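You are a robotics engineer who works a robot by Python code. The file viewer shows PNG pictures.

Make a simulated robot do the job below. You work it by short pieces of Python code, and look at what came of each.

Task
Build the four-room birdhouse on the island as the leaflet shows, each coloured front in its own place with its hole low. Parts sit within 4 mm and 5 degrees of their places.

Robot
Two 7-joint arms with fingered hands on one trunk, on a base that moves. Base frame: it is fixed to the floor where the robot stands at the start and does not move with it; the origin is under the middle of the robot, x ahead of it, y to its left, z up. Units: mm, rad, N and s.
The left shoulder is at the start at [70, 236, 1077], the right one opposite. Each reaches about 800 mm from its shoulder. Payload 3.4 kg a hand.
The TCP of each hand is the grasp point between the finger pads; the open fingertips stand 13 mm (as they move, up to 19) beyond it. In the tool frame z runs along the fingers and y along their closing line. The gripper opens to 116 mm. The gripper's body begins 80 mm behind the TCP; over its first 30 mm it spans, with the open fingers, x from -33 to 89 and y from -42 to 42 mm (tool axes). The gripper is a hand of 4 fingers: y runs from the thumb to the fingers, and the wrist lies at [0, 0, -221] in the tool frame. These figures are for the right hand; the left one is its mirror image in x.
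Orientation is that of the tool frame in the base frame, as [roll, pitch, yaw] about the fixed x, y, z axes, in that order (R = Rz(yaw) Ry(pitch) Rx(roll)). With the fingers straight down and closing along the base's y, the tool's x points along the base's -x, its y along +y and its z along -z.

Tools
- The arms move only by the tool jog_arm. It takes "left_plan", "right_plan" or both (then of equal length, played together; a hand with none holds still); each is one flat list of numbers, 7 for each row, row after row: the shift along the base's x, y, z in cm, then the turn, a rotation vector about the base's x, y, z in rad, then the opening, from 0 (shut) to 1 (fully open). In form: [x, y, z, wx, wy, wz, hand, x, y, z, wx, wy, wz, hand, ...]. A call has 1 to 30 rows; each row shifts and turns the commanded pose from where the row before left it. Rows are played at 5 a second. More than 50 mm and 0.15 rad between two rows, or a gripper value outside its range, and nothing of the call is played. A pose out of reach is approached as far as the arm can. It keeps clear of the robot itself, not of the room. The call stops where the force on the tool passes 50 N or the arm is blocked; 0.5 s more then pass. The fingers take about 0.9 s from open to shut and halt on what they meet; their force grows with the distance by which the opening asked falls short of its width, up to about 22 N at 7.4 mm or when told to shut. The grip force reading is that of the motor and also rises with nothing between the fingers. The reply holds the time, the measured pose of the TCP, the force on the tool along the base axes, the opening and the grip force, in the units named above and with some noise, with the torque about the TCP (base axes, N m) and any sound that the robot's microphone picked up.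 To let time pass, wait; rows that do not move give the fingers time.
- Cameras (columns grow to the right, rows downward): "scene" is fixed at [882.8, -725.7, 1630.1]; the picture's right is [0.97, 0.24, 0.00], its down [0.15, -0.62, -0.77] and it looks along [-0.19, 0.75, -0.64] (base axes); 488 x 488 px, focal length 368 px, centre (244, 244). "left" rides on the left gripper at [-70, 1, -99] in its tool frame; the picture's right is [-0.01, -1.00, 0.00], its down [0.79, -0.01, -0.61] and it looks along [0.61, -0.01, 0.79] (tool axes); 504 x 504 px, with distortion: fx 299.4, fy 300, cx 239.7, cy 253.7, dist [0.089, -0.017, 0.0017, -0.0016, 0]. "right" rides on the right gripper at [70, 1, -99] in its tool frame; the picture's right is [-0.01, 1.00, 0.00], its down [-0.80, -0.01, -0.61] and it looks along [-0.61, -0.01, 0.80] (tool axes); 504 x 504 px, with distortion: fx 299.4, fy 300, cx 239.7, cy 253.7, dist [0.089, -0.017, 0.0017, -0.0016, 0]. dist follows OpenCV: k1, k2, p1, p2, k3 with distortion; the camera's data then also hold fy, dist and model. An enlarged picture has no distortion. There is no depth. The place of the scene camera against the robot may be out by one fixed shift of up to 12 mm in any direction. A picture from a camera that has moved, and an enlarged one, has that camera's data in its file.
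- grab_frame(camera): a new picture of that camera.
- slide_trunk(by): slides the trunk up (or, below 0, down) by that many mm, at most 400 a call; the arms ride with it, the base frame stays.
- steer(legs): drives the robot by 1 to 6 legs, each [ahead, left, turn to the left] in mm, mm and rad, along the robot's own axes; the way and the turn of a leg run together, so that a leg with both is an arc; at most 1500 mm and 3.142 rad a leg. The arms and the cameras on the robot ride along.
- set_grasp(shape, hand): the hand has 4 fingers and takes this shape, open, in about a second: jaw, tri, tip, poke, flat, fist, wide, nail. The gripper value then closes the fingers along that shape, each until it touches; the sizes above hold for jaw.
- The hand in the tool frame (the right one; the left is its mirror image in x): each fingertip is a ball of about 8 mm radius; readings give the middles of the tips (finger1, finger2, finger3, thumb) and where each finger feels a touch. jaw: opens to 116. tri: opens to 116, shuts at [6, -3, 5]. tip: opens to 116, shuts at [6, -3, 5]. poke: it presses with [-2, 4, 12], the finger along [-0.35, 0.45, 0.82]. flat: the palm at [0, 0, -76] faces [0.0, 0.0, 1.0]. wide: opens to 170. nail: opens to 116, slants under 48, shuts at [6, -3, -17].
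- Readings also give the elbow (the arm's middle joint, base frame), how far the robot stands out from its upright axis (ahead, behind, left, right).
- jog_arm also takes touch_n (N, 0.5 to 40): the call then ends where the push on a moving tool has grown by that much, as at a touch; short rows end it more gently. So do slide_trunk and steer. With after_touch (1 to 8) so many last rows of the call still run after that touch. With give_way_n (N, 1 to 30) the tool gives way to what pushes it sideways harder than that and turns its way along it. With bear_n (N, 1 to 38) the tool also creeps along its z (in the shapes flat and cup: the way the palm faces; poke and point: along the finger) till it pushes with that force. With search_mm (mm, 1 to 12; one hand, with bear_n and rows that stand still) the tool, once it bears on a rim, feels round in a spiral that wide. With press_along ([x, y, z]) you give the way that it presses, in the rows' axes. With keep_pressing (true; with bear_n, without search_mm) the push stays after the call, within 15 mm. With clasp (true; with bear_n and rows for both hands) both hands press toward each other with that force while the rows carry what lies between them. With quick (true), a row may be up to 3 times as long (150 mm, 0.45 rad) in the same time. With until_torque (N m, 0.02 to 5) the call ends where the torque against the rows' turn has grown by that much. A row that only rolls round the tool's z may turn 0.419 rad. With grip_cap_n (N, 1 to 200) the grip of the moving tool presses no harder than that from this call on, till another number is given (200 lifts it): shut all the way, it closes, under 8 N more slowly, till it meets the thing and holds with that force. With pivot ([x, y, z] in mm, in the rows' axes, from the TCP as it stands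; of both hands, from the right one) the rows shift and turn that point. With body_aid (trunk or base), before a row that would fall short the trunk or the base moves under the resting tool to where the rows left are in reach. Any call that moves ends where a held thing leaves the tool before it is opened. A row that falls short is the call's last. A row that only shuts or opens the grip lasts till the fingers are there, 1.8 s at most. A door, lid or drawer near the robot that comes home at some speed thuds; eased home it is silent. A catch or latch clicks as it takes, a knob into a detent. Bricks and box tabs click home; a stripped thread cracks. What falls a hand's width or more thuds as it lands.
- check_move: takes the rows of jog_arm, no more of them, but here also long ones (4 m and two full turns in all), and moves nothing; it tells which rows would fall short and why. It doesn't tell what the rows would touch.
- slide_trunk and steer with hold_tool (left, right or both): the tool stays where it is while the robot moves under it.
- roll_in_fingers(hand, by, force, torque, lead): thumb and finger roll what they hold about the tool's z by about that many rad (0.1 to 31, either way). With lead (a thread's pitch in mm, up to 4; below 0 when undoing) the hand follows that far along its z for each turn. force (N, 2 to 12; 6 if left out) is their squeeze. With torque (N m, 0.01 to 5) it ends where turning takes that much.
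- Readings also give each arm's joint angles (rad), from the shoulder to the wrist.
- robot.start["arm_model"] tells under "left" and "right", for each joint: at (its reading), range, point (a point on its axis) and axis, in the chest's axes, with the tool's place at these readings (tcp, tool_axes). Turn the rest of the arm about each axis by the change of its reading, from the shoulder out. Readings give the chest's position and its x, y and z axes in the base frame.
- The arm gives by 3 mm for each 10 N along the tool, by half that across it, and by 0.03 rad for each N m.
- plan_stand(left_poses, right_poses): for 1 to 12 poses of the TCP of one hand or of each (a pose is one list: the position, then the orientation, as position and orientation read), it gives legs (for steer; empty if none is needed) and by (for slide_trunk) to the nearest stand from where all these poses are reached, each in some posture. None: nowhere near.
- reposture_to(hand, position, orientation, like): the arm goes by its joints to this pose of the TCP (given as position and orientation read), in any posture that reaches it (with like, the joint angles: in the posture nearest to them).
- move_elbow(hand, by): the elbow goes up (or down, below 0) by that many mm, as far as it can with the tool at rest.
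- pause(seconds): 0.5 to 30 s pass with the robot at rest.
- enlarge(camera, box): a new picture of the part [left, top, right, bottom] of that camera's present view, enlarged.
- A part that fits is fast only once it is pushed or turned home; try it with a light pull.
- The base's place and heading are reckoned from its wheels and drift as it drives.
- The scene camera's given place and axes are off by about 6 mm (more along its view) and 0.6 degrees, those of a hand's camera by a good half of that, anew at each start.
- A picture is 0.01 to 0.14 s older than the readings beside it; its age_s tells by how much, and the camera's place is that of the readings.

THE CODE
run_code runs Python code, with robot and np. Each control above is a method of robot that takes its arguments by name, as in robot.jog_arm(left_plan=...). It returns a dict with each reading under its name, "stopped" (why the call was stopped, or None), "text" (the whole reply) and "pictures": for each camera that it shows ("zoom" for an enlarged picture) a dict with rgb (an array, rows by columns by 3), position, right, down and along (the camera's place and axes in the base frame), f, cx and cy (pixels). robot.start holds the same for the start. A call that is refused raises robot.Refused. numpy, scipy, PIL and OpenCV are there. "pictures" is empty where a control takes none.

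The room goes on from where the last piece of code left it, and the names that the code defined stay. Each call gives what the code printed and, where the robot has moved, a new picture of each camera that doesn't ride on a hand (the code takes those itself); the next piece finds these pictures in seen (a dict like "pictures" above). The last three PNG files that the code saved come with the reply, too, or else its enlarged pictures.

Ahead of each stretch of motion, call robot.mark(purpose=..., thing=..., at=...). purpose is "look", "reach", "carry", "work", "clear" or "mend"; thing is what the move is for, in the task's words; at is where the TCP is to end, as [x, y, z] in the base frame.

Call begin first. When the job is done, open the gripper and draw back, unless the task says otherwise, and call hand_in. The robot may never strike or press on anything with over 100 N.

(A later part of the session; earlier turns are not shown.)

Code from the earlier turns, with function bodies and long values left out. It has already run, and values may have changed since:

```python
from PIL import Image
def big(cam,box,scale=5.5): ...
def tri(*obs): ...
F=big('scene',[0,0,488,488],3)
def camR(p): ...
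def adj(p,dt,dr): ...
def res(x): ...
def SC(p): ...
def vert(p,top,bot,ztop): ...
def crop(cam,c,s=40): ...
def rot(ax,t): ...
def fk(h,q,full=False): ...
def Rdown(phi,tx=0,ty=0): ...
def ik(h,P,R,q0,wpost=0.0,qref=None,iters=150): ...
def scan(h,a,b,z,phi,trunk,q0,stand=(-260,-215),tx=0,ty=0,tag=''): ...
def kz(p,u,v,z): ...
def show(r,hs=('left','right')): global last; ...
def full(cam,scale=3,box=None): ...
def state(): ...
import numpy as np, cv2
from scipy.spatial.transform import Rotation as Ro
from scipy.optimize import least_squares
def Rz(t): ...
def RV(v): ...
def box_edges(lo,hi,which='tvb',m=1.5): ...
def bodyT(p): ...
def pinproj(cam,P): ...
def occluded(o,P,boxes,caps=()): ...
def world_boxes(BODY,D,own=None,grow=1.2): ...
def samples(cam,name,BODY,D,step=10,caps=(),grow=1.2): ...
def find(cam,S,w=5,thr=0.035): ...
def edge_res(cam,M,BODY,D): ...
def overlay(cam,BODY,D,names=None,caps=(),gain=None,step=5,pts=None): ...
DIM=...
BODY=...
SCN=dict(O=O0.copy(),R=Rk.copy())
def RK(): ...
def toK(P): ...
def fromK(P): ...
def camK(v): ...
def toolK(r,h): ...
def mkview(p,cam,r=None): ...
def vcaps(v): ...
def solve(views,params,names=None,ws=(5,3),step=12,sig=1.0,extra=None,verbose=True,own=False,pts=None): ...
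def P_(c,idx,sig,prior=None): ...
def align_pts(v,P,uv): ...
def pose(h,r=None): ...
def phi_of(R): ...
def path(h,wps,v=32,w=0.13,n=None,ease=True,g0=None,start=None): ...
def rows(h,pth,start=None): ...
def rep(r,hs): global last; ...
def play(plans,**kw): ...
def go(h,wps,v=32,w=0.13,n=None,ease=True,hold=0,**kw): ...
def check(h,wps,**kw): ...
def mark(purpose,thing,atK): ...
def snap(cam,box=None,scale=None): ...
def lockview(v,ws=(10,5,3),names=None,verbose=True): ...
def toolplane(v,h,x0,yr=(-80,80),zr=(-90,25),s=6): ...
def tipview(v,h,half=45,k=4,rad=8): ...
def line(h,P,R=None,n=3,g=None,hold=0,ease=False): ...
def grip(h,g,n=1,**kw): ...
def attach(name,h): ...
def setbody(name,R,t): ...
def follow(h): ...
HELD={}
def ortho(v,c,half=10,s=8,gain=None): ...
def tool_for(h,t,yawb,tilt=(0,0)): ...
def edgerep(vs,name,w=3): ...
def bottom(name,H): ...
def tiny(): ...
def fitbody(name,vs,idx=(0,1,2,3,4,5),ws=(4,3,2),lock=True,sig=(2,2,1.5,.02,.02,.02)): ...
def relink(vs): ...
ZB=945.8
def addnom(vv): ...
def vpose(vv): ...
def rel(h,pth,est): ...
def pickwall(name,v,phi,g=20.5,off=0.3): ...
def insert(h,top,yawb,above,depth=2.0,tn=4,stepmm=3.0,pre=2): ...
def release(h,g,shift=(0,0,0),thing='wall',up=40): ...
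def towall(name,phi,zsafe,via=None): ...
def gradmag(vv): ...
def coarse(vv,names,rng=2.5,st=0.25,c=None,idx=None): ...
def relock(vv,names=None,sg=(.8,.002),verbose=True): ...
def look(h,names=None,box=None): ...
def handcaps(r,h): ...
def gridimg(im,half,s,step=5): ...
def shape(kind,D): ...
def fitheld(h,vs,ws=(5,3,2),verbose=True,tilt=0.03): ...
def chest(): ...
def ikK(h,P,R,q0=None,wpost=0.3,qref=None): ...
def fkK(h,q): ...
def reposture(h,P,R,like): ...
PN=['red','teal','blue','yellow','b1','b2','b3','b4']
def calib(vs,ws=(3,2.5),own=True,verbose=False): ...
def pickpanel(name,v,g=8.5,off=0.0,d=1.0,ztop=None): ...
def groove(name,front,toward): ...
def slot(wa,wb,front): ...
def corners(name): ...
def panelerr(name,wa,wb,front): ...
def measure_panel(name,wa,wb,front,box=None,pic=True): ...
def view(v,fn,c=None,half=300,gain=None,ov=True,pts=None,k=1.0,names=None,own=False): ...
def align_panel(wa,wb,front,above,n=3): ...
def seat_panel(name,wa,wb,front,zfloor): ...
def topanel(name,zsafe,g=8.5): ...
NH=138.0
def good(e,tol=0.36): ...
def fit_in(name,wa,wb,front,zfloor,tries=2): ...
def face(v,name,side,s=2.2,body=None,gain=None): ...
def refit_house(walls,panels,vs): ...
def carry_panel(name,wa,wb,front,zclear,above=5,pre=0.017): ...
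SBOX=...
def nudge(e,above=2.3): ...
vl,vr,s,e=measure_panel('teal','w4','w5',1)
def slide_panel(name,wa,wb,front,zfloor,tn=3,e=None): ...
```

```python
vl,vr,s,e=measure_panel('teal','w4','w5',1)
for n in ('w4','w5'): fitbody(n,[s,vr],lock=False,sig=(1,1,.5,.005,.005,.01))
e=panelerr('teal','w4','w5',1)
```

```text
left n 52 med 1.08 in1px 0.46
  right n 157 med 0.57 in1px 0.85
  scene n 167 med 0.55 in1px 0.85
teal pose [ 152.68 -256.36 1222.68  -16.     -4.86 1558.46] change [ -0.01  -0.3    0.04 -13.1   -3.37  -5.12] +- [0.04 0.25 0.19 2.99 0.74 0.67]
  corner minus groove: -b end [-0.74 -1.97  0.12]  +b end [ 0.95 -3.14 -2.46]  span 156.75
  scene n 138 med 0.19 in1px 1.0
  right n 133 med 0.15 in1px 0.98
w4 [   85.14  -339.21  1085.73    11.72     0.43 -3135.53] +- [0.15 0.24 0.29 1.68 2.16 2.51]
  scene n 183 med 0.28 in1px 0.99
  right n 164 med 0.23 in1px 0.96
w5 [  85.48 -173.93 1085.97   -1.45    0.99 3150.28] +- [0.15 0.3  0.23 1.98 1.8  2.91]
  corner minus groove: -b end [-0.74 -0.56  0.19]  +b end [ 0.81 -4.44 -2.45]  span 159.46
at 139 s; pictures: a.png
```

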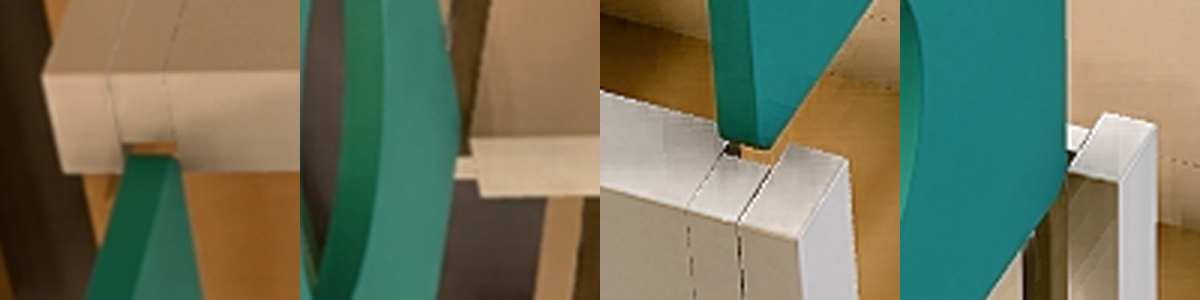

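```python
p,R=pose('left'); mark('mend','teal front',p+[0,0,5])
Rn=RV([0,0,0.006])@R
play({'left':[(p+[0,0.3,3],R,0),(p+[0,0.5,5],Rn,0),(p+[0,0.5,5],Rn,0)]}); follow('left')
def measure_panel(name,wa,wb,front,box=None,pic=True,walls=True):
    vl=snap('left');addnom(vl);vr=snap('right');addnom(vr);s=snap('scene',box or SBOX)
    mov=[name,wa,wb];st=[k for k in BODY if k not in mov]
    if walls:
        relock(vr,names=st,verbose=False)
        for n in (wa,wb):
            b=BODY[n]['p'];solve([s,vr],P_(b,range(6),[1,1.5,.5,.01,.005,.01]),names=[n],ws=(4,3,2),step=7,verbose=False);print('  ',n,np.array(b)*[1,1,1,1e3,1e3,1e3])
    else: relock(vr,verbose=False)
    relock(vl,verbose=False)
    fitheld('left',[vl,vr,s],verbose=False);e=panelerr(name,wa,wb,front);c,yw,L,g1,g2=slot(wa,wb,front)
    if pic:
        Image.fromarray(np.hstack([cv2.resize(view(vv,None,c=g,half=50,k=3,ov=False),(300,300)) for vv in (vr,s) for g in (g1,g2)])).save('a.png')
    return vl,vr,s,e
BODY['w4']['p'][1]=-338.4;BODY['w4']['p'][3]=.006;BODY['w5']['p'][1]=-174.5;BODY['w5']['p'][3]=.003
vl,vr,s,e=measure_panel('teal','w4','w5',1)
```

```text
t 140.2 stopped: None
 left K=[ 151.6 -257.2 1226.6] phi=1.5645 tilt=[  3.9 -21.6] F=[-0.  -0.9 -0.8] T=[0.   0.   0.01] w=3.0 g=22.0 q=[ 1.77 -0.03 -1.7   1.33  1.78 -1.49  1.33]
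   ["left joints allow a turn about the tool's z of: [4.189, -1.745]", 'left_touch=[[-18.8, 3.8, 4.0], [18.6, 2.4, 3.9], [18.8, -3.6, 3.4], [-19.6, -3.4, 3.8]]']
   w4 [   85.15  -337.79  1085.85     1.89     0.55 -3135.57]
   w5 [  85.43 -174.8  1085.88    4.08    0.55 3149.66]
teal pose [ 151.83 -255.92 1227.17   -6.18   -3.52 1567.13] change [-0.49  0.06  0.19  6.77  2.53 -1.31] +- [0.05 0.25 0.19 2.96 0.74 0.68]
  corner minus groove: -b end [-1.1  -0.2   3.84]  +b end [-0.85 -1.72  2.86]  span 157.13
at 140 s; pictures: scene, a.png
```

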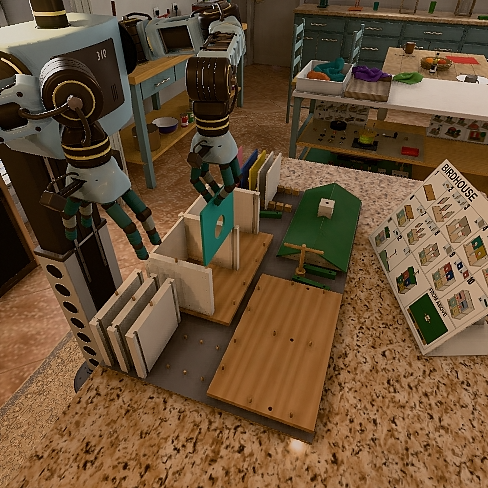

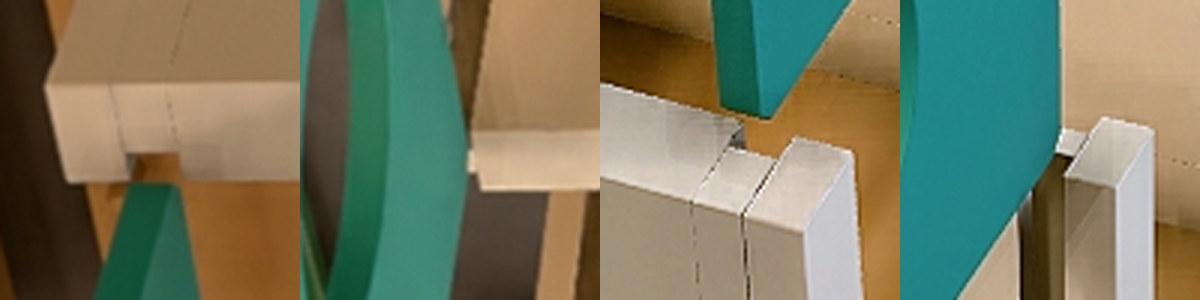

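```python
def nudge(e,above=1.8,ymin=0.0035):
    p,R=pose('left');d=-(e[0]+e[1])/2;d[2]+=above
    dy=(e[1][0]-e[0][0])/155.
    Rn=RV([0,0,dy*0.8 if abs(dy)>ymin else 0])@R
    print('  nudge',d,round(dy*1000,1));play({'left':[(p+d,Rn,0)]*2})
    name=HELD['left'][0]
    for i in range(3): BODY[name]['p'][i]+=d[i]
mark('carry','teal front',[153.3,-256.3,1084])
nudge(e)
vl,vr,s,e=measure_panel('teal','w4','w5',1,walls=False)
if good(e,0.33): h=slide_panel('teal','w4','w5',1,ZB)
```

```text
nudge [ 0.97  0.96 -1.55] 1.6
t 140.8 stopped: None
 left K=[ 153.1 -256.6 1224.9] phi=1.5645 tilt=[  3.9 -21.6] F=[-0.1 -0.9 -1.2] T=[0.03 0.01 0.02] w=2.6 g=21.7 q=[ 1.77 -0.03 -1.7   1.33  1.78 -1.49  1.32]
   ["left joints allow a turn about the tool's z of: [4.189, -1.745]", 'left_touch=[[-19.1, 3.3, 4.0], [18.8, 3.3, 4.2], [18.5, -3.2, 3.5], [-19.2, -2.8, 3.9]]']
teal pose [ 152.72 -255.43 1225.57   -3.7    -6.33 1564.11] change [-0.09 -0.47 -0.05  2.49 -2.81 -3.01] +- [0.05 0.25 0.19 2.96 0.77 0.69]
  corner minus groove: -b end [-0.06  0.63  2.04]  +b end [ 0.66 -0.89  1.46]  span 157.13
at 141 s; pictures: scene, a.png
```

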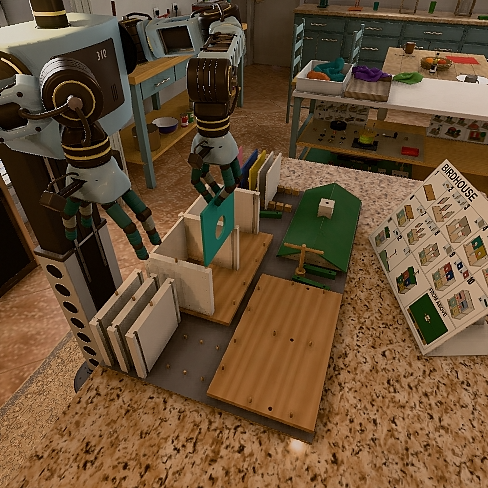

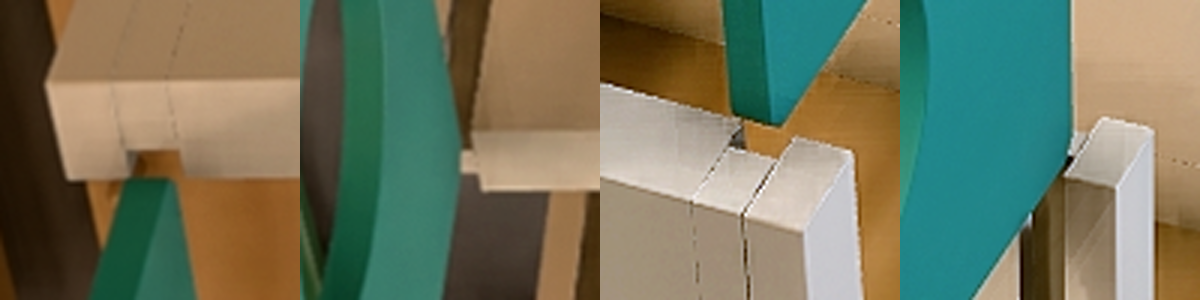

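```python
b0=list(BODY['teal']['p'])
_shape1=shape
def shape(kind,D):
    return _shape1(kind,D)
fitbody('teal',[vr,s],lock=False); panelerr('teal','w4','w5',1)
# with the bevel taken into account
D0=dict(DIM)
b=BODY['teal']['p']
solve([vr,s,vl],P_(b,range(6),[2,2,1.5,.02,.02,.02])+P_(DIM,['nT','nL','nH'],1)+P_(vl['n'],range(6),[.15,.15,.15,.001,.001,.001]),names=['teal'],ws=(3,2),step=6)
print({k:DIM[k] for k in('nT','nL','nH')},np.array(b)*[1,1,1,1e3,1e3,1e3]); panelerr('teal','w4','w5',1)
DIM.update(D0); tiny()
```

```text
right n 157 med 0.67 in1px 0.8
  scene n 166 med 0.5 in1px 0.92
teal [ 153.   -255.6  1225.52   -1.42   -3.6  1563.58] +- [0.1  0.24 0.18 2.93 1.09 0.94]
  corner minus groove: -b end [-0.19  0.78  1.81]  +b end [ 0.61 -0.75  1.58]  span 157.13
  right n 167 med 0.29 in1px 0.98
  scene n 182 med 0.12 in1px 0.99
  left n 46 med 0.39 in1px 0.8
{'nT': np.float64(5.718089481177186), 'nL': np.float64(155.75817326020913), 'nH': np.float64(137.43179035563216)} [ 152.93 -255.32 1225.26   -3.89   -4.31 1563.81]
  corner minus groove: -b end [-0.15  0.65  2.32]  +b end [ 0.62 -0.73  1.7 ]  span 157.13
at 141 s; pictures: none.png
```

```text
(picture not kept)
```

```python
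attach('teal','left')
e=panelerr('teal','w4','w5',1)
h=slide_panel('teal','w4','w5',1,ZB,e=e,tn=2.5)
if h>5: vl,vr,s,e=measure_panel('teal','w4','w5',1)
else: tiny()
```

```text
corner minus groove: -b end [-0.15  0.72  1.75]  +b end [ 0.62 -0.8   1.13]  span 157.13
t 142.1 stopped: stopped in row 4 (left hand): the force on the tool changed by as much as was asked; the commanded pose now lies on the row's line, as far along as the tool got
 left K=[ 152.1 -256.4 1222.5] phi=1.5645 tilt=[  4.9 -18.6] F=[ 0.5 -0.5  1.2] T=[0.03 0.01 0.01] w=2.6 g=22.5 q=[ 1.77 -0.03 -1.7   1.33  1.77 -1.49  1.32]
   ["left joints allow a turn about the tool's z of: [4.189, -1.745]", 'left_touch=[[-19.8, 2.6, 4.5], [19.4, 2.9, 3.2], [19.5, -2.5, 4.1], [-19.1, -3.2, 4.2]]']
  height over seat 139.07
   w4 [   85.19  -337.8   1085.86     1.89     1.02 -3135.22]
   w5 [  85.46 -173.58 1085.95   -5.76    0.83 3152.31]
teal pose [ 152.6  -254.59 1223.43    5.34   -7.8  1564.78] change [ 0.69  0.53  0.57  8.21 -6.48  0.95] +- [0.05 0.25 0.2  3.03 0.76 0.69]
  corner minus groove: -b end [ 0.03  2.71 -0.77]  +b end [ 0.65 -0.2  -0.05]  span 158.52
at 142 s; pictures: scene, a.png
```

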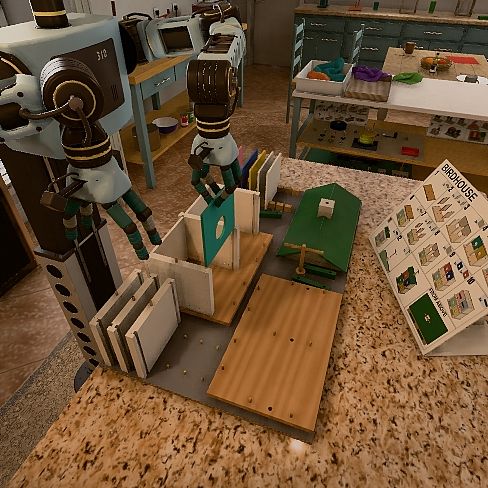

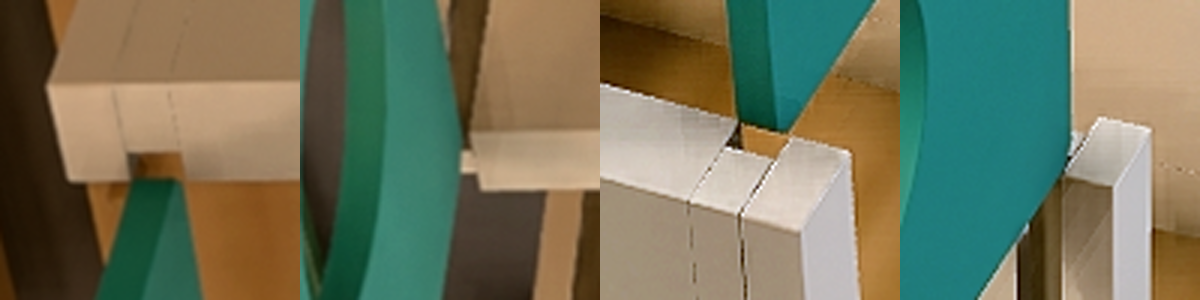

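```python
p,R=pose('left'); mark('mend','teal front',p-[0,0,10])
Rn=RV([0,0,0.008])@R
pth=[(p+[-0.3,-0.5,0.8],Rn,0),(p+[-0.3,-0.5,0.8],Rn,0)]+[(p+[-0.3,-0.5,-d],Rn,0) for d in (1,3,6,9)]
r=play({'left':pth},touch_n=3); follow('left')
BODY['w5']['p'][1]=-174.5;BODY['w5']['p'][3]=.002
vl,vr,s,e=measure_panel('teal','w4','w5',1)
```

```text
t 143.8 stopped: stopped in row 6 (left hand): the force on the tool changed by as much as was asked; the commanded pose now lies on the row's line, as far along as the tool got
 left K=[ 152.4 -257.5 1221.1] phi=1.5715 tilt=[ 10.  -18.6] F=[-0.   0.4  0.6] T=[ 0.1  -0.01  0.03] w=2.6 g=22.1 q=[ 1.76 -0.04 -1.7   1.33  1.77 -1.49  1.34]
   ["left joints allow a turn about the tool's z of: [4.189, -1.745]", 'left_touch=[[-18.9, 3.1, 3.2], [19.4, 2.4, 4.0], [18.9, -2.7, 4.3], [-18.7, -3.4, 4.8]]']
   w4 [   85.21  -337.8   1085.89     1.76     1.1  -3135.21]
   w5 [  85.49 -172.97 1086.04  -10.55    1.48 3153.93]
teal pose [ 152.19 -255.49 1222.77   15.81  -12.13 1568.42] change [-0.71  0.18  0.73  5.41 -4.38 -3.34] +- [0.05 0.25 0.19 3.   0.74 0.69]
  corner minus groove: -b end [ 0.5   3.26 -2.26]  +b end [ 0.52 -0.39  0.07]  span 159.24
at 144 s; pictures: scene, a.png
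```

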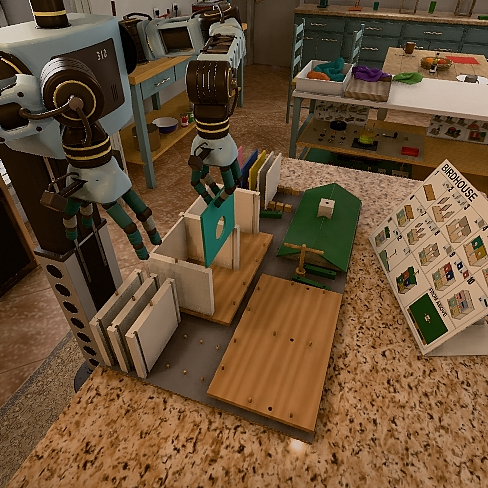

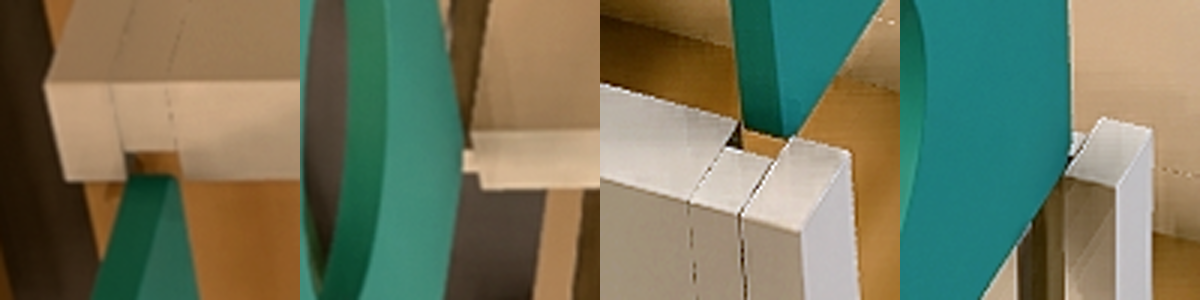

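```python
p,R=pose('left')
r=play({'left':[(p+[0,0,2],R,0),(p+[0,0,3],R,0),(p+[0,0,3],R,0)]}); follow('left')
BODY['w5']['p'][1]=-174.5;BODY['w5']['p'][3]=.002; BODY['teal']['p'][3:5]=[0.005,-0.008]
vl,vr,s,e=measure_panel('teal','w4','w5',1)
```

```text
t 144.5 stopped: None
 left K=[ 152.6 -255.9 1225.2] phi=1.5735 tilt=[  5.1 -19.6] F=[ 0.2  0.  -1. ] T=[-0.02 -0.01  0.01] w=2.6 g=22.5 q=[ 1.76 -0.03 -1.7   1.33  1.77 -1.49  1.33]
   ["left joints allow a turn about the tool's z of: [4.189, -1.745]", 'left_touch=[[-19.4, 3.1, 4.8], [18.9, 3.4, 4.1], [18.6, -2.8, 4.2], [-19.2, -3.2, 4.3]]']
   w4 [   85.17  -337.79  1085.89     1.76     0.69 -3135.54]
   w5 [  85.42 -174.94 1085.93    3.88    0.56 3153.25]
teal pose [ 152.38 -254.99 1224.99    6.29  -11.2  1569.68] change [-0.04 -1.04 -1.86  1.29 -3.2  -0.77] +- [0.05 0.25 0.19 3.01 0.74 0.7 ]
  corner minus groove: -b end [0.69 2.45 0.66]  +b end [0.56 0.83 1.61]  span 157.23
at 145 s; pictures: scene, a.png
```

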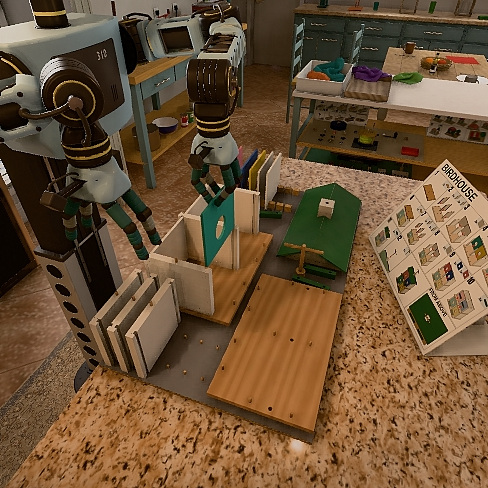

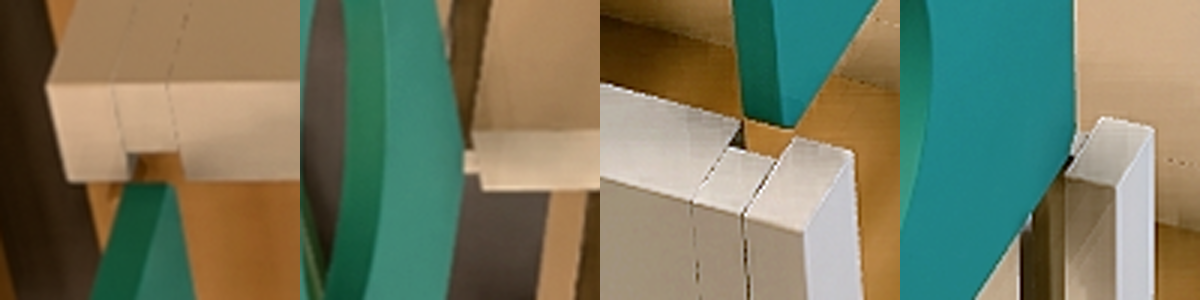

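```python
mark('carry','teal front',[153.3,-256.3,1084])
nudge(e,above=1.3)
vl,vr,s,e=measure_panel('teal','w4','w5',1,walls=False)
if good(e,0.33): h=slide_panel('teal','w4','w5',1,ZB)
```

```text
nudge [-0.63 -1.64  0.16] -0.9
t 145.1 stopped: None
 left K=[ 151.4 -258.3 1223.5] phi=1.5735 tilt=[  8.  -18.6] F=[ 0.3 -0.1 -1.4] T=[-0.03  0.01 -0.02] w=2.6 g=22.3 q=[ 1.76 -0.04 -1.69  1.32  1.77 -1.5   1.33]
   ["left joints allow a turn about the tool's z of: [4.189, -1.745]", 'left_touch=[[-18.7, 2.7, 3.7], [19.0, 3.0, 4.1], [18.3, -2.8, 3.6], [-19.1, -3.3, 4.1]]']
teal pose [ 151.85 -257.23 1225.26    6.66  -10.06 1569.34] change [ 0.1  -0.6   0.1   0.37  1.14 -0.34] +- [0.05 0.25 0.19 2.97 0.75 0.69]
  corner minus groove: -b end [-0.02  0.26  0.9 ]  +b end [-0.1  -1.36  1.9 ]  span 157.23
t 151.8 stopped: None
 left K=[ 153.5 -256.3 1082.8] phi=1.5745 tilt=[ -2.  -11.6] F=[-0.9 -0.4  1.6] T=[0.03 0.03 0.04] w=2.6 g=21.9 q=[ 1.5  -0.08 -1.86  1.24  1.58 -1.28  1.32]
   ["left joints allow a turn about the tool's z of: [4.189, -1.745]", 'left_touch=[[-19.0, 2.4, 4.6], [19.3, 2.8, 5.1], [18.9, -2.9, 3.9], [-18.9, -3.3, 4.2]]']
  height over seat 0.74
at 152 s; pictures: scene, a.png
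```

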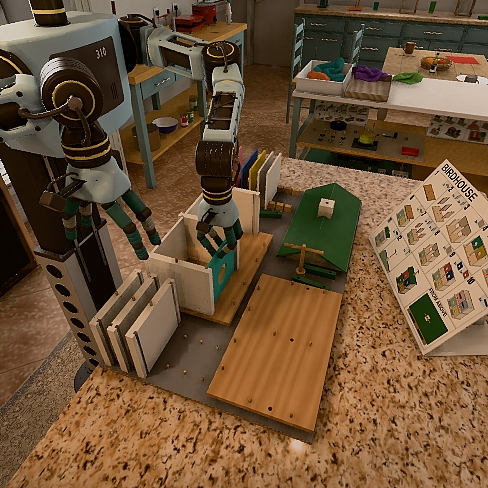

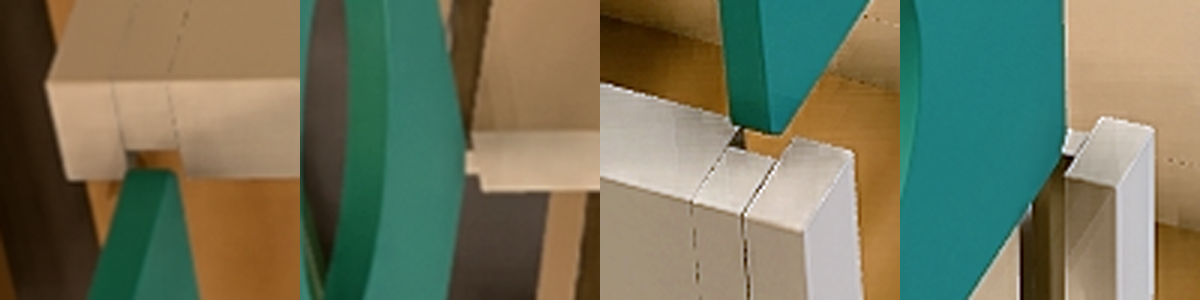

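```python
release('left',16,thing='teal front'); seat_panel('teal','w4','w5',1,ZB)
r=play({'left':topanel('yellow',1135)}); print(r['left_fingertips'])
vl=look('left'); vr=look('right'); s=snap('scene',[130,140,300,345])
refit_house(('w4','w5','w6'),('teal',),[s,vr])
for n in ('red','blue','b1','b2'): fitbody(n,[s,vl],lock=False,idx=(0,4,5),sig=(2,1,2,.005,.02,.01))
relock(vl,sg=(1.2,.003)); fitbody('yellow',[s,vl],lock=False,idx=(0,4,5),sig=(2,1,2,.005,.02,.01)); print(vpose(vl)[0])
view(vl,'a.png',k=0.5)
```

```text
t 153.2 stopped: None
 left K=[ 154.2 -256.3 1081.3] phi=1.5745 tilt=[ -2.  -11.6] F=[0.5 1.  1.1] T=[-0.01 -0.    0.03] w=17.3 g=0.1 q=[ 1.5  -0.08 -1.86  1.24  1.58 -1.27  1.32]
   ["left joints allow a turn about the tool's z of: [4.189, -1.745]", 'left_mean force=[-0.28, -0.29, 0.81]']
t 157.9 stopped: None
 left K=[  80.8  220.3 1083.7] phi=1.5775 tilt=[1.  1.6] F=[0.6 0.4 0.5] T=[ 0.01  0.01 -0.02] w=9.5 g=0.0 q=[ 1.7   1.51 -2.05  2.02  1.42 -1.25  0.53]
   ["left joints allow a turn about the tool's z of: [3.491, -2.443]"]
[[-18.3, 11.6, 4.3], [19.4, 12.4, 5.0], [19.0, -11.6, 5.1], [-19.3, -11.8, 4.3]]
  left n 339 med 0.49 in1px 0.79
  visual pose [  81.48  220.97 1084.07] vs reading [0.66 0.63 0.37] [-2.75  0.97  1.89]
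  right n 766 med 0.27 in1px 0.93
  visual pose [  69.67 -480.48 1261.94] vs reading [-0.49 -0.73 -0.06] [ 1.64 -0.67  0.05]
  scene n 180 med 0.13 in1px 0.99
  right n 138 med 0.15 in1px 0.96
w4 [   85.5   -337.65  1085.84     2.22     0.24 -3138.56] +- [0.14 0.19 0.23 1.46 1.84 1.97]
  scene n 156 med 0.13 in1px 0.99
  right n 110 med 0.26 in1px 0.98
w5 [  85.31 -174.68 1085.74    5.17    0.82 3152.93] +- [0.17 0.38 0.3  2.08 2.29 3.81]
  scene n 203 med 0.15 in1px 1.0
  right n 123 med 0.28 in1px 0.94
w6 [  84.83  -11.31 1085.89    3.15    1.49    2.91] +- [0.14 0.37 0.23 3.31 2.01 4.25]
  scene n 98 med 0.57 in1px 0.77
  right n 73 med 0.27 in1px 0.85
teal [ 153.69 -255.76 1083.5    -0.48    1.28 1570.62] +- [0.09 0.5  0.22 3.53 1.47 1.9 ]
  scene n 74 med 0.26 in1px 0.99
  left n 59 med 0.22 in1px 0.98
red [  -3.81  219.83 1063.8     0.     -0.71 1581.18] +- [0.07 0.89 1.48]
  scene n 44 med 0.28 in1px 1.0
  left n 82 med 0.33 in1px 0.89
blue [  53.29  220.34 1064.07    0.     -0.54 1580.63] +- [0.06 0.91 0.99]
  scene n 68 med 0.2 in1px 0.97
  left n 78 med 0.41 in1px 0.94
b1 [ 110.35  220.62 1064.21    0.     -3.11 1580.65] +- [0.06 0.84 0.99]
  scene n 125 med 0.32 in1px 0.91
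  left n 47 med 0.68 in1px 0.81
b2 [ 138.96  220.84 1064.06    0.      0.41 1579.78] +- [0.07 1.66 1.17]
  left n 341 med 0.39 in1px 0.83
  scene n 45 med 0.13 in1px 0.93
  left n 70 med 0.43 in1px 0.91
yellow [  81.78  220.33 1064.06    0.     -2.73 1581.21] +- [0.04 5.47 0.86]
[  81.46  221.1  1084.05]
at 158 s; pictures: scene, a.png
```

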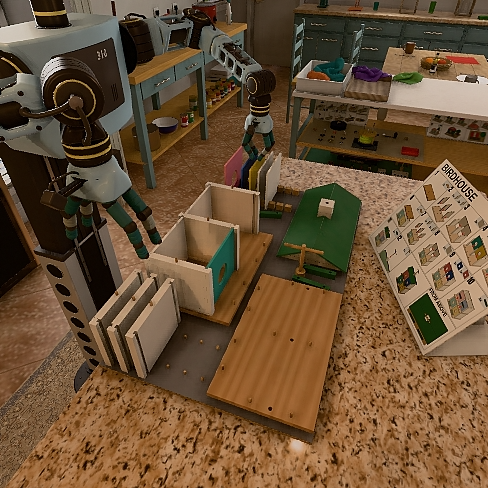

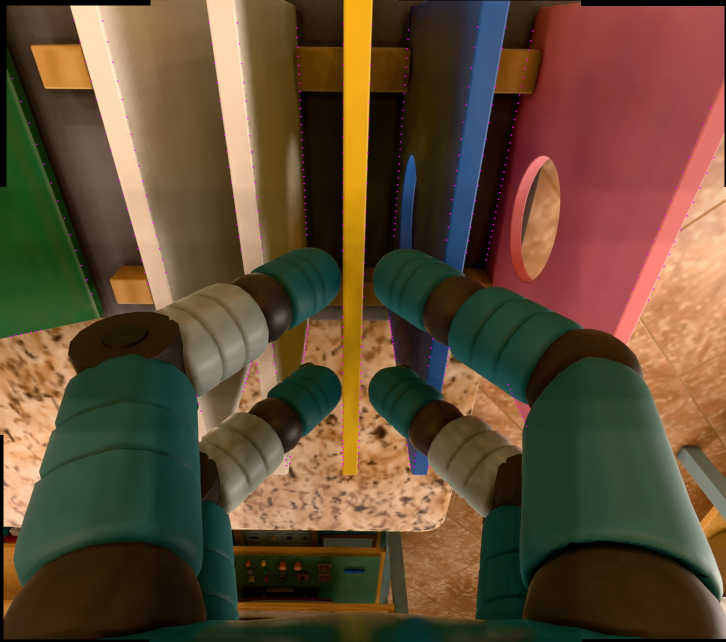

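```python
def shape(kind,D):
    if kind=='front':
        E,Bx=_shape1('panel',dict(D,nT=5.72,nL=155.7,nH=D['nH']-0.56))
        E=[tuple((p[0],p[1],p[2]-0.28) for p in e) for e in E]
        return E,_shape1('panel',D)[1]
    return _shape1(kind,D)
for n in PN[:4]: BODY[n]['kind']='front'
if pickpanel('yellow',vl,off=0.0,d=1.0,ztop=1064.1):
    carry_panel('yellow','w5','w6',1,1086,above=4.5,pre=0.019)
    SBOX=[185,120,290,270]
    vl,vr,s,e=measure_panel('yellow','w5','w6',1)
```

```text
correction [ 0.32 -0.77]
t 159.6 stopped: None
 left K=[  82.   220.  1066.1] phi=1.5795 tilt=[-0.   4.6] F=[-0.4  0.5  0.1] T=[-0.01 -0.   -0.04] w=9.5 g=0.1 q=[ 1.65  1.48 -2.07  1.99  1.4  -1.19  0.54]
   ["left joints allow a turn about the tool's z of: [3.491, -2.443]"]
t 160.8 stopped: None
 left K=[  80.5  218.3 1063.3] phi=1.5775 tilt=[2.  2.6] F=[ 0.1 -0.1  0.6] T=[ 0.01 -0.02 -0.03] w=4.4 g=22.1 q=[ 1.65  1.48 -2.07  1.99  1.4  -1.18  0.54]
   ["left joints allow a turn about the tool's z of: [3.491, -2.443]", 'left_mean force=[0.38, -0.02, 0.7]', 'left_touch=[[-19.7, 3.3, 4.1], [18.2, 3.1, 4.1], [18.7, -2.8, 4.0], [-19.4, -3.4, 3.6]]']
  tips [[-19.1, 8.0, 4.7], [18.6, 7.5, 4.4], [18.4, -8.5, 4.0], [-19.4, -8.3, 2.1]]
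t 165.6 stopped: None
 left K=[ 154.   -91.3 1228. ] phi=1.5715 tilt=[  6.  -13.6] F=[ 0.1 -0.8 -1.1] T=[ 0.02  0.01 -0.02] w=4.0 g=21.8 q=[ 1.88  0.52 -1.8   1.8   1.8  -1.44  1.22]
   ["left joints allow a turn about the tool's z of: [4.189, -2.094]", 'left_touch=[[-18.8, 2.8, 3.9], [18.5, 3.3, 4.7], [19.6, -2.7, 4.0], [-19.6, -3.1, 3.2]]']
   w5 [  85.3  -174.57 1085.67    4.88    1.55 3153.54]
   w6 [  84.82  -11.23 1085.88    2.09    1.12    3.33]
Traceback (most recent call last):
  File "code71", line 12, in <module>
    vl,vr,s,e=measure_panel('yellow','w5','w6',1)
              ~~~~~~~~~~~~~^^^^^^^^^^^^^^^^^^^^^^
  File "code63", line 14, in measure_panel
    fitheld('left',[vl,vr,s],verbose=False);e=panelerr(name,wa,wb,front);c,yw,L,g1,g2=slot(wa,wb,front)
    ~~~~~~~^^^^^^^^^^^^^^^^^^^^^^^^^^^^^^^^
  File "code42", line 6, in fitheld
    d=coarse(own[0],[name],rng=2.0)[1]
      ~~~~~~^^^^^^^^^^^^^^^^^^^^^^^
  File "code40", line 15, in coarse
    P=np.vstack(Ps);Nn=np.vstack(Ns);gx,gy=gradmag(vv);H,W=gx.shape[:2];best=(-1,None)
ValueError: need at least one array to concatenate
at 166 s; pictures: scene, 1156_zoom.png, 1157_zoom.png, 1158_zoom.png
```

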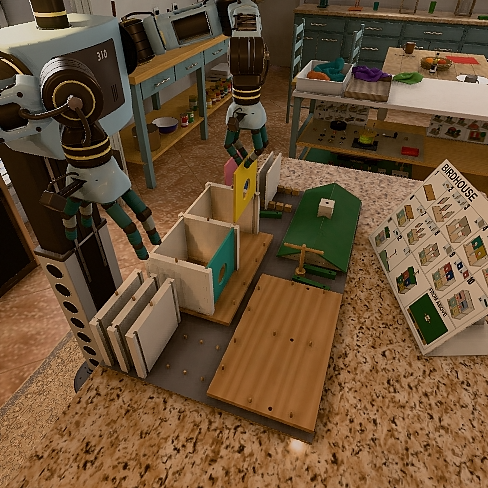

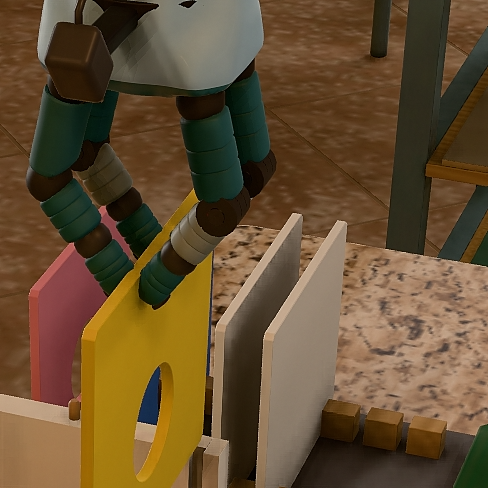

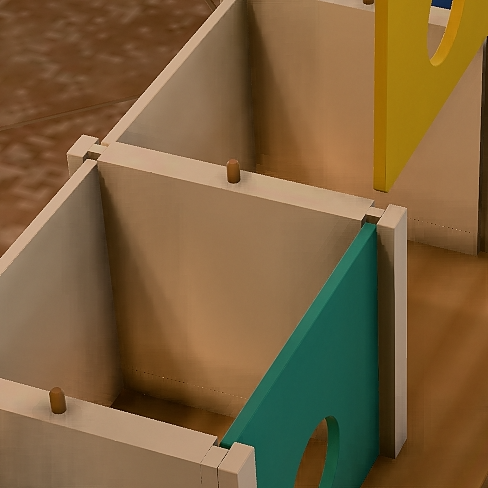

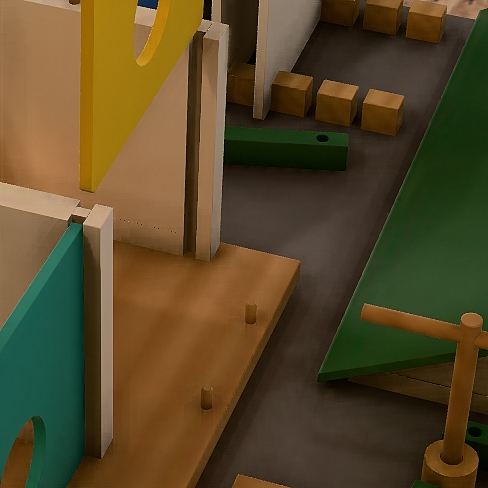

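```python
def shape(kind,D):
    if kind=='front':
        E,Bx=_shape1('panel',dict(D,nT=5.72,nL=155.7,nH=D['nH']-0.56))
        E=[tuple((p[0],p[1],p[2]-0.28) for p in e) for e in E]
        lo,hi,R_,t_=Bx[0]
        return E,[(lo,hi,R_,np.array([0,0,-0.28]))]
    return _shape1(kind,D)
vl,vr,s,e=measure_panel('yellow','w5','w6',1); edgerep([vl,vr,s],'yellow')
```

```text
w5 [  85.37 -174.72 1085.77    4.69    0.63 3152.02]
   w6 [  84.81  -11.18 1085.83    1.98    1.05    3.11]
yellow pose [ 153.81  -89.48 1228.06   -4.99   12.7  1584.79] change [-0.13  1.87 -0.44 -9.1  12.62  9.61] +- [0.04 0.43 0.26 4.49 0.92 0.68]
  corner minus groove: -b end [-0.18  3.05  4.7 ]  +b end [-1.85  1.6   3.94]  span 157.05
left {0: (32, 0.06), 1: (32, -0.03), 7: (2, 0.07)}
right {3: (20, 0.32), 4: (26, -0.37), 5: (26, -0.21), 7: (1, 0.01)}
scene {0: (8, -0.08), 1: (19, -0.04), 2: (27, 0.4), 4: (36, -0.09), 5: (35, -0.07), 6: (22, -0.04)}
at 166 s; pictures: a.png
```

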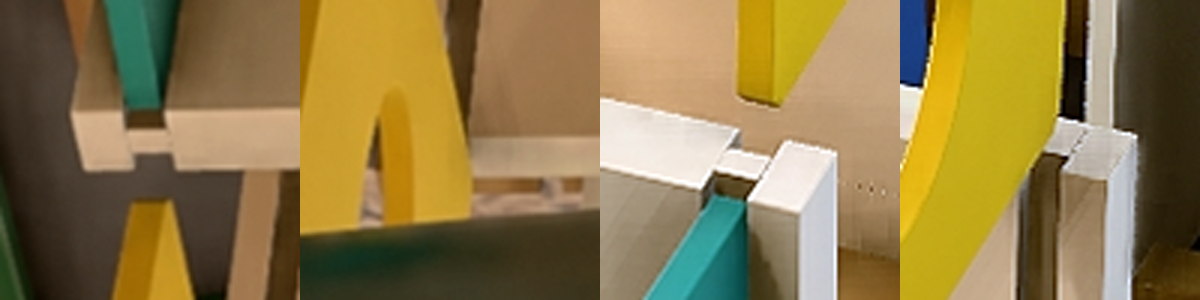

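```python
def fit_in(name,wa,wb,front,zfloor,first=True,tries=2):
    if first:
        align_panel(wa,wb,front,2.6)
        m=measure_panel(name,wa,wb,front,walls=False)
    else: m=(vl,vr,s,panelerr(name,wa,wb,front))
    for i in range(tries+1):
        if good(m[3],0.31): return slide_panel(name,wa,wb,front,zfloor),m
        if i==tries: break
        nudge(m[3],above=1.9-0.4*i)
        m=measure_panel(name,wa,wb,front,walls=False)
    return None,m
h,(vl,vr,s,e)=fit_in('yellow','w5','w6',1,ZB,tries=1)
```

```text
t 166.6 stopped: None
 left K=[ 152.8  -94.7 1226.6] phi=1.5545 tilt=[  3.6 -26.7] F=[-0.3 -0.6 -0.4] T=[-0.01 -0.01 -0.01] w=4.0 g=22.2 q=[ 1.88  0.52 -1.8   1.81  1.78 -1.43  1.22]
   ["left joints allow a turn about the tool's z of: [4.189, -2.094]", 'left_touch=[[-19.0, 3.0, 3.7], [18.7, 3.2, 3.9], [19.2, -2.8, 3.6], [-19.2, -3.0, 3.3]]']
yellow pose [ 152.84  -91.91 1226.84   -6.72    0.41 1569.68] change [0.15 0.9  0.19 0.27 0.59 2.  ] +- [0.04 0.41 0.25 4.37 0.93 0.69]
  corner minus groove: -b end [-0.64  0.37  3.63]  +b end [ 0.06 -1.07  2.57]  span 157.05
  nudge [ 0.29  0.35 -1.2 ] 4.5
t 167.3 stopped: None
 left K=[ 153.6  -94.8 1225.9] phi=1.5635 tilt=[  4.8 -26.6] F=[-0.2 -0.4 -0.5] T=[ 0.01  0.01 -0.03] w=4.1 g=22.2 q=[ 1.88  0.52 -1.81  1.81  1.78 -1.43  1.23]
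   ["left joints allow a turn about the tool's z of: [4.189, -2.094]", 'left_touch=[[-20.1, 3.3, 3.3], [19.2, 2.9, 4.5], [19.2, -2.6, 3.8], [-18.5, -3.1, 2.5]]']
yellow pose [ 153.25  -91.5  1225.56   -7.43   -0.76 1575.43] change [ 0.12  0.07 -0.09 -0.72 -1.17  5.75] +- [0.04 0.42 0.27 4.54 0.96 0.73]
  corner minus groove: -b end [0.38 0.69 2.4 ]  +b end [ 0.18 -0.75  1.23]  span 157.05
at 167 s; pictures: scene, a.png
```

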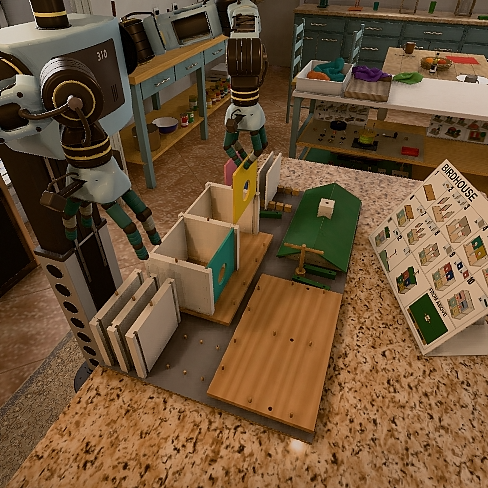

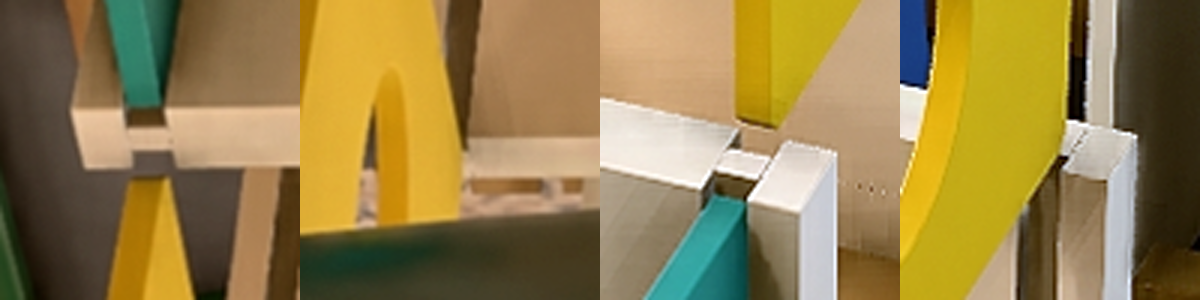

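```python
h=slide_panel('yellow','w5','w6',1,ZB,e=e,tn=2.5)
if h>5: vl,vr,s,e=measure_panel('yellow','w5','w6',1)
else: tiny()
```

```text
t 174.1 stopped: None
 left K=[ 152.7  -94.6 1082.2] phi=1.5645 tilt=[ 15.8 -29.7] F=[0.  0.5 1.2] T=[-0.07 -0.04  0.05] w=4.0 g=22.1 q=[ 1.66  0.44 -2.    1.75  1.54 -1.18  1.28]
   ["left joints allow a turn about the tool's z of: [4.189, -1.745]", 'left_touch=[[-19.4, 2.8, 3.8], [18.9, 2.7, 4.6], [19.2, -2.2, 4.2], [-18.8, -3.3, 3.3]]']
  height over seat -1.92
at 174 s; pictures: scene, none.png
```

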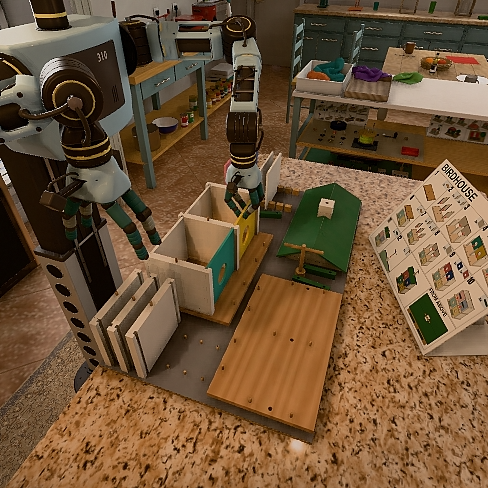

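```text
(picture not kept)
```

```python
sF=mkview(F,'scene',robot.start); sN=snap('scene',[30,100,180,270],5.5); vr=look('right')
def handframe(v,h,fn,half=(170,260),k=2,start=False,c=(0,0,-90)):
    if start: 
        Rt=SCN['R'].T@Ro.from_euler('xyz',v['r'][h+'_orientation']).as_matrix(); t=(np.array(v['r'][h+'_position'])-SCN['O'])@SCN['R']
    else: Rt,t=toolK(v['r'],h)
    cam=camK(v);q=dict(cam,R=Rt.T@cam['R'],t=Rt.T@(cam['t']-t))
    u,w=pinproj(q,np.array([c],float))[0][0].astype(int);x0,y0=max(u-half[0],0),max(w-half[1],0)
    im=cv2.resize(np.clip(v['rgb'][y0:w+half[1],x0:u+half[0]]*(2.2 if v['cam']=='scene' else 1.5),0,255).astype(np.uint8),None,fx=k,fy=k,interpolation=cv2.INTER_CUBIC)
    q.update(f=q['f']*k,cx=(q['cx']-x0)*k,cy=(q['cy']-y0)*k,rgb=im);print(h,'camera in tool frame',q['t'],im.shape);return q
q1=handframe(sF,'right',None,(130,170),2.5,True); q2=handframe(sF,'left',None,(100,130),3.27,True); q3=handframe(sN,'right',None,(270,326),1.3)
H=850; Image.fromarray(np.hstack([cv2.copyMakeBorder(q['rgb'][:H],0,max(H-q['rgb'].shape[0],0),0,max(700-q['rgb'].shape[1],0),0)[:,:700] for q in (q1,q2,q3)])).save('a.png')
```

```text
right n 724 med 0.23 in1px 0.93
  visual pose [  70.04 -481.56 1261.57] vs reading [-0.62 -0.86 -0.13] [ 0.8  -0.85  0.16]
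right camera in tool frame [-604.78 -658.94 -356.15] (850, 642, 3)
left camera in tool frame [ -487.4  -1045.97  -405.28] (850, 654, 3)
right camera in tool frame [ 355.94 -355.52 -364.25] (848, 702, 3)
at 174 s; pictures: none, as the robot has not moved
```

```python
H=850; Image.fromarray(np.hstack([cv2.copyMakeBorder(q['rgb'][:H],0,max(H-q['rgb'].shape[0],0),0,max(600-q['rgb'].shape[1],0),0)[:,:600] for q in (q1,q2,q3)])).save('b.png')
```

```text
at 174 s; pictures: b.png
```

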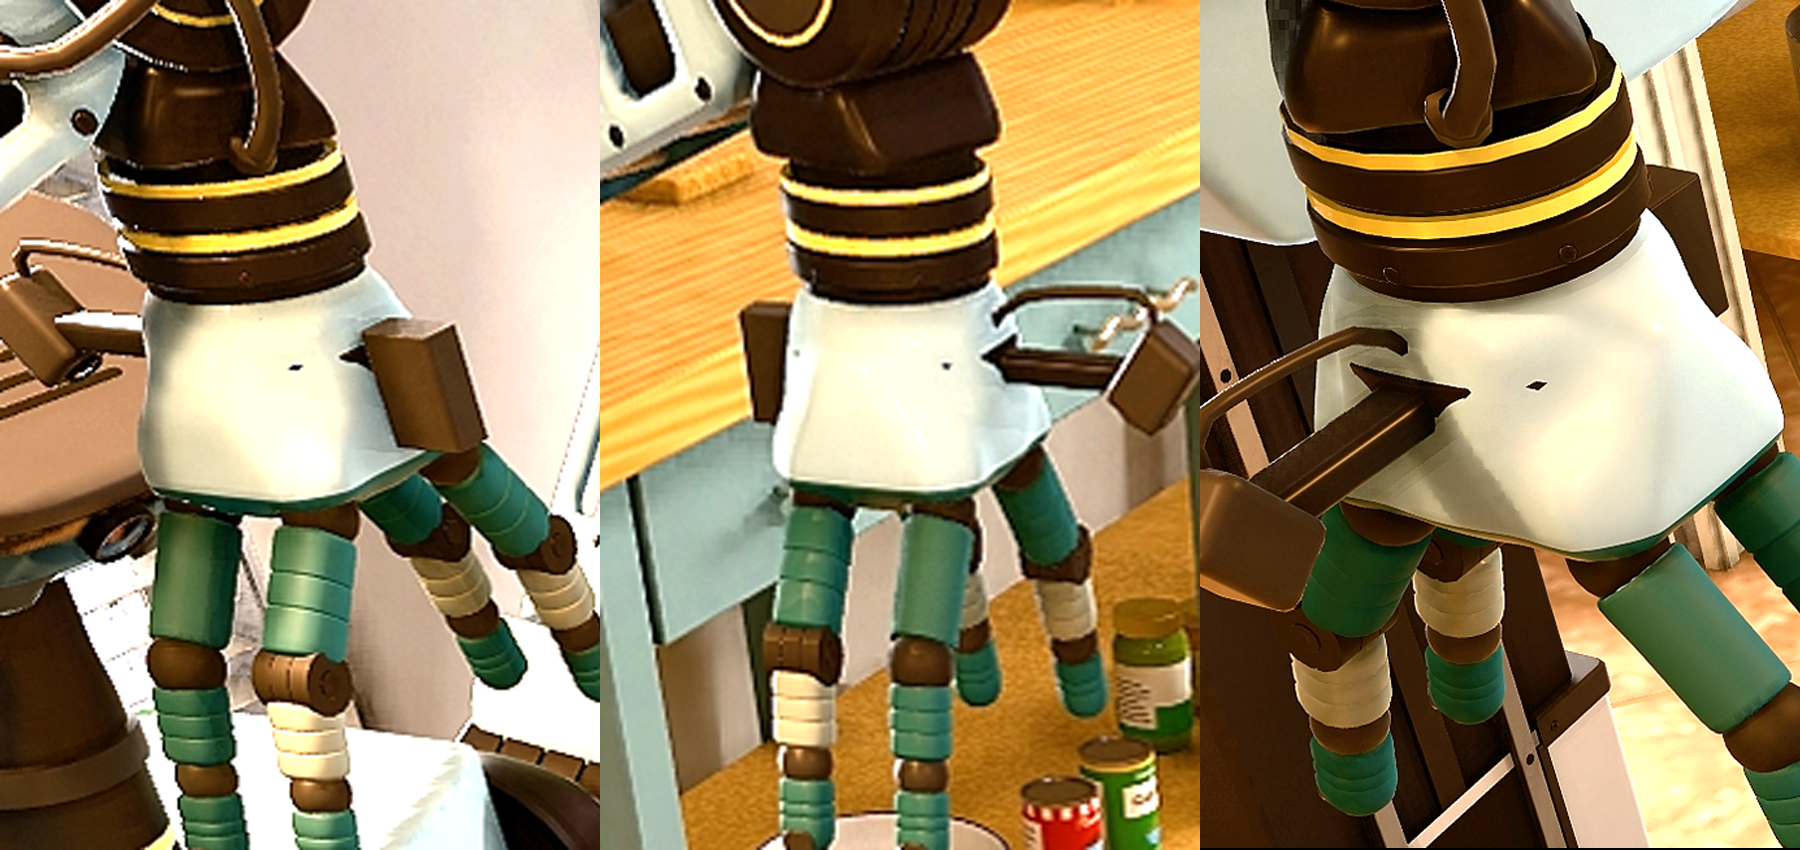

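```python
def f(x):
    x0,x1,w,z0,z1=x
    r=[pinproj(q1,np.array([[x1,-w,z0],[x0,-w,z0],[x0,w,z0],[x0,-w,z1],[x1,-w,z1],[x0,w,z1]]))[0]-np.array([(362,332),(426,338),(454,324),(459,451),(402,446),(486,436)])]
    r.append(pinproj(q2,np.array([[-x0,-w,z0],[-x0,-w,z1]]))[0]-np.array([(741-600,304),(755-600,419)]))
    r.append(pinproj(q3,np.array([[x0,-w,z0],[x0,-w,z1]]))[0]-np.array([(1699-1200,173),(1729-1200,308)]))
    return np.concatenate(r).ravel()
so=least_squares(f,[-55,-35,8,-125,-90]);print(so.x,so.fun)
for n in('c1','c2','red','blue','b1','b2'): print(n,np.array(BODY[n]['p']))
```

```text
[ -51.07  -31.45    6.61 -121.12  -90.57] [ 2.12 -4.56  1.85 -4.17  4.47 -4.81  3.92 -1.57 -1.34 -3.35  6.31 -2.33  3.86  3.65  5.33 -0.78 -0.06  6.    0.54  3.95]
c1 [ 35.53 108.83 943.69   0.     0.     0.23]
c2 [153.35 108.32 943.47   0.     0.     0.27]
red [  -3.81  219.83 1063.8     0.     -0.      1.58]
blue [  53.29  220.34 1064.07    0.     -0.      1.58]
b1 [ 110.35  220.62 1064.21    0.     -0.      1.58]
b2 [ 138.96  220.84 1064.06    0.      0.      1.58]
at 174 s; pictures: none, as the robot has not moved
```

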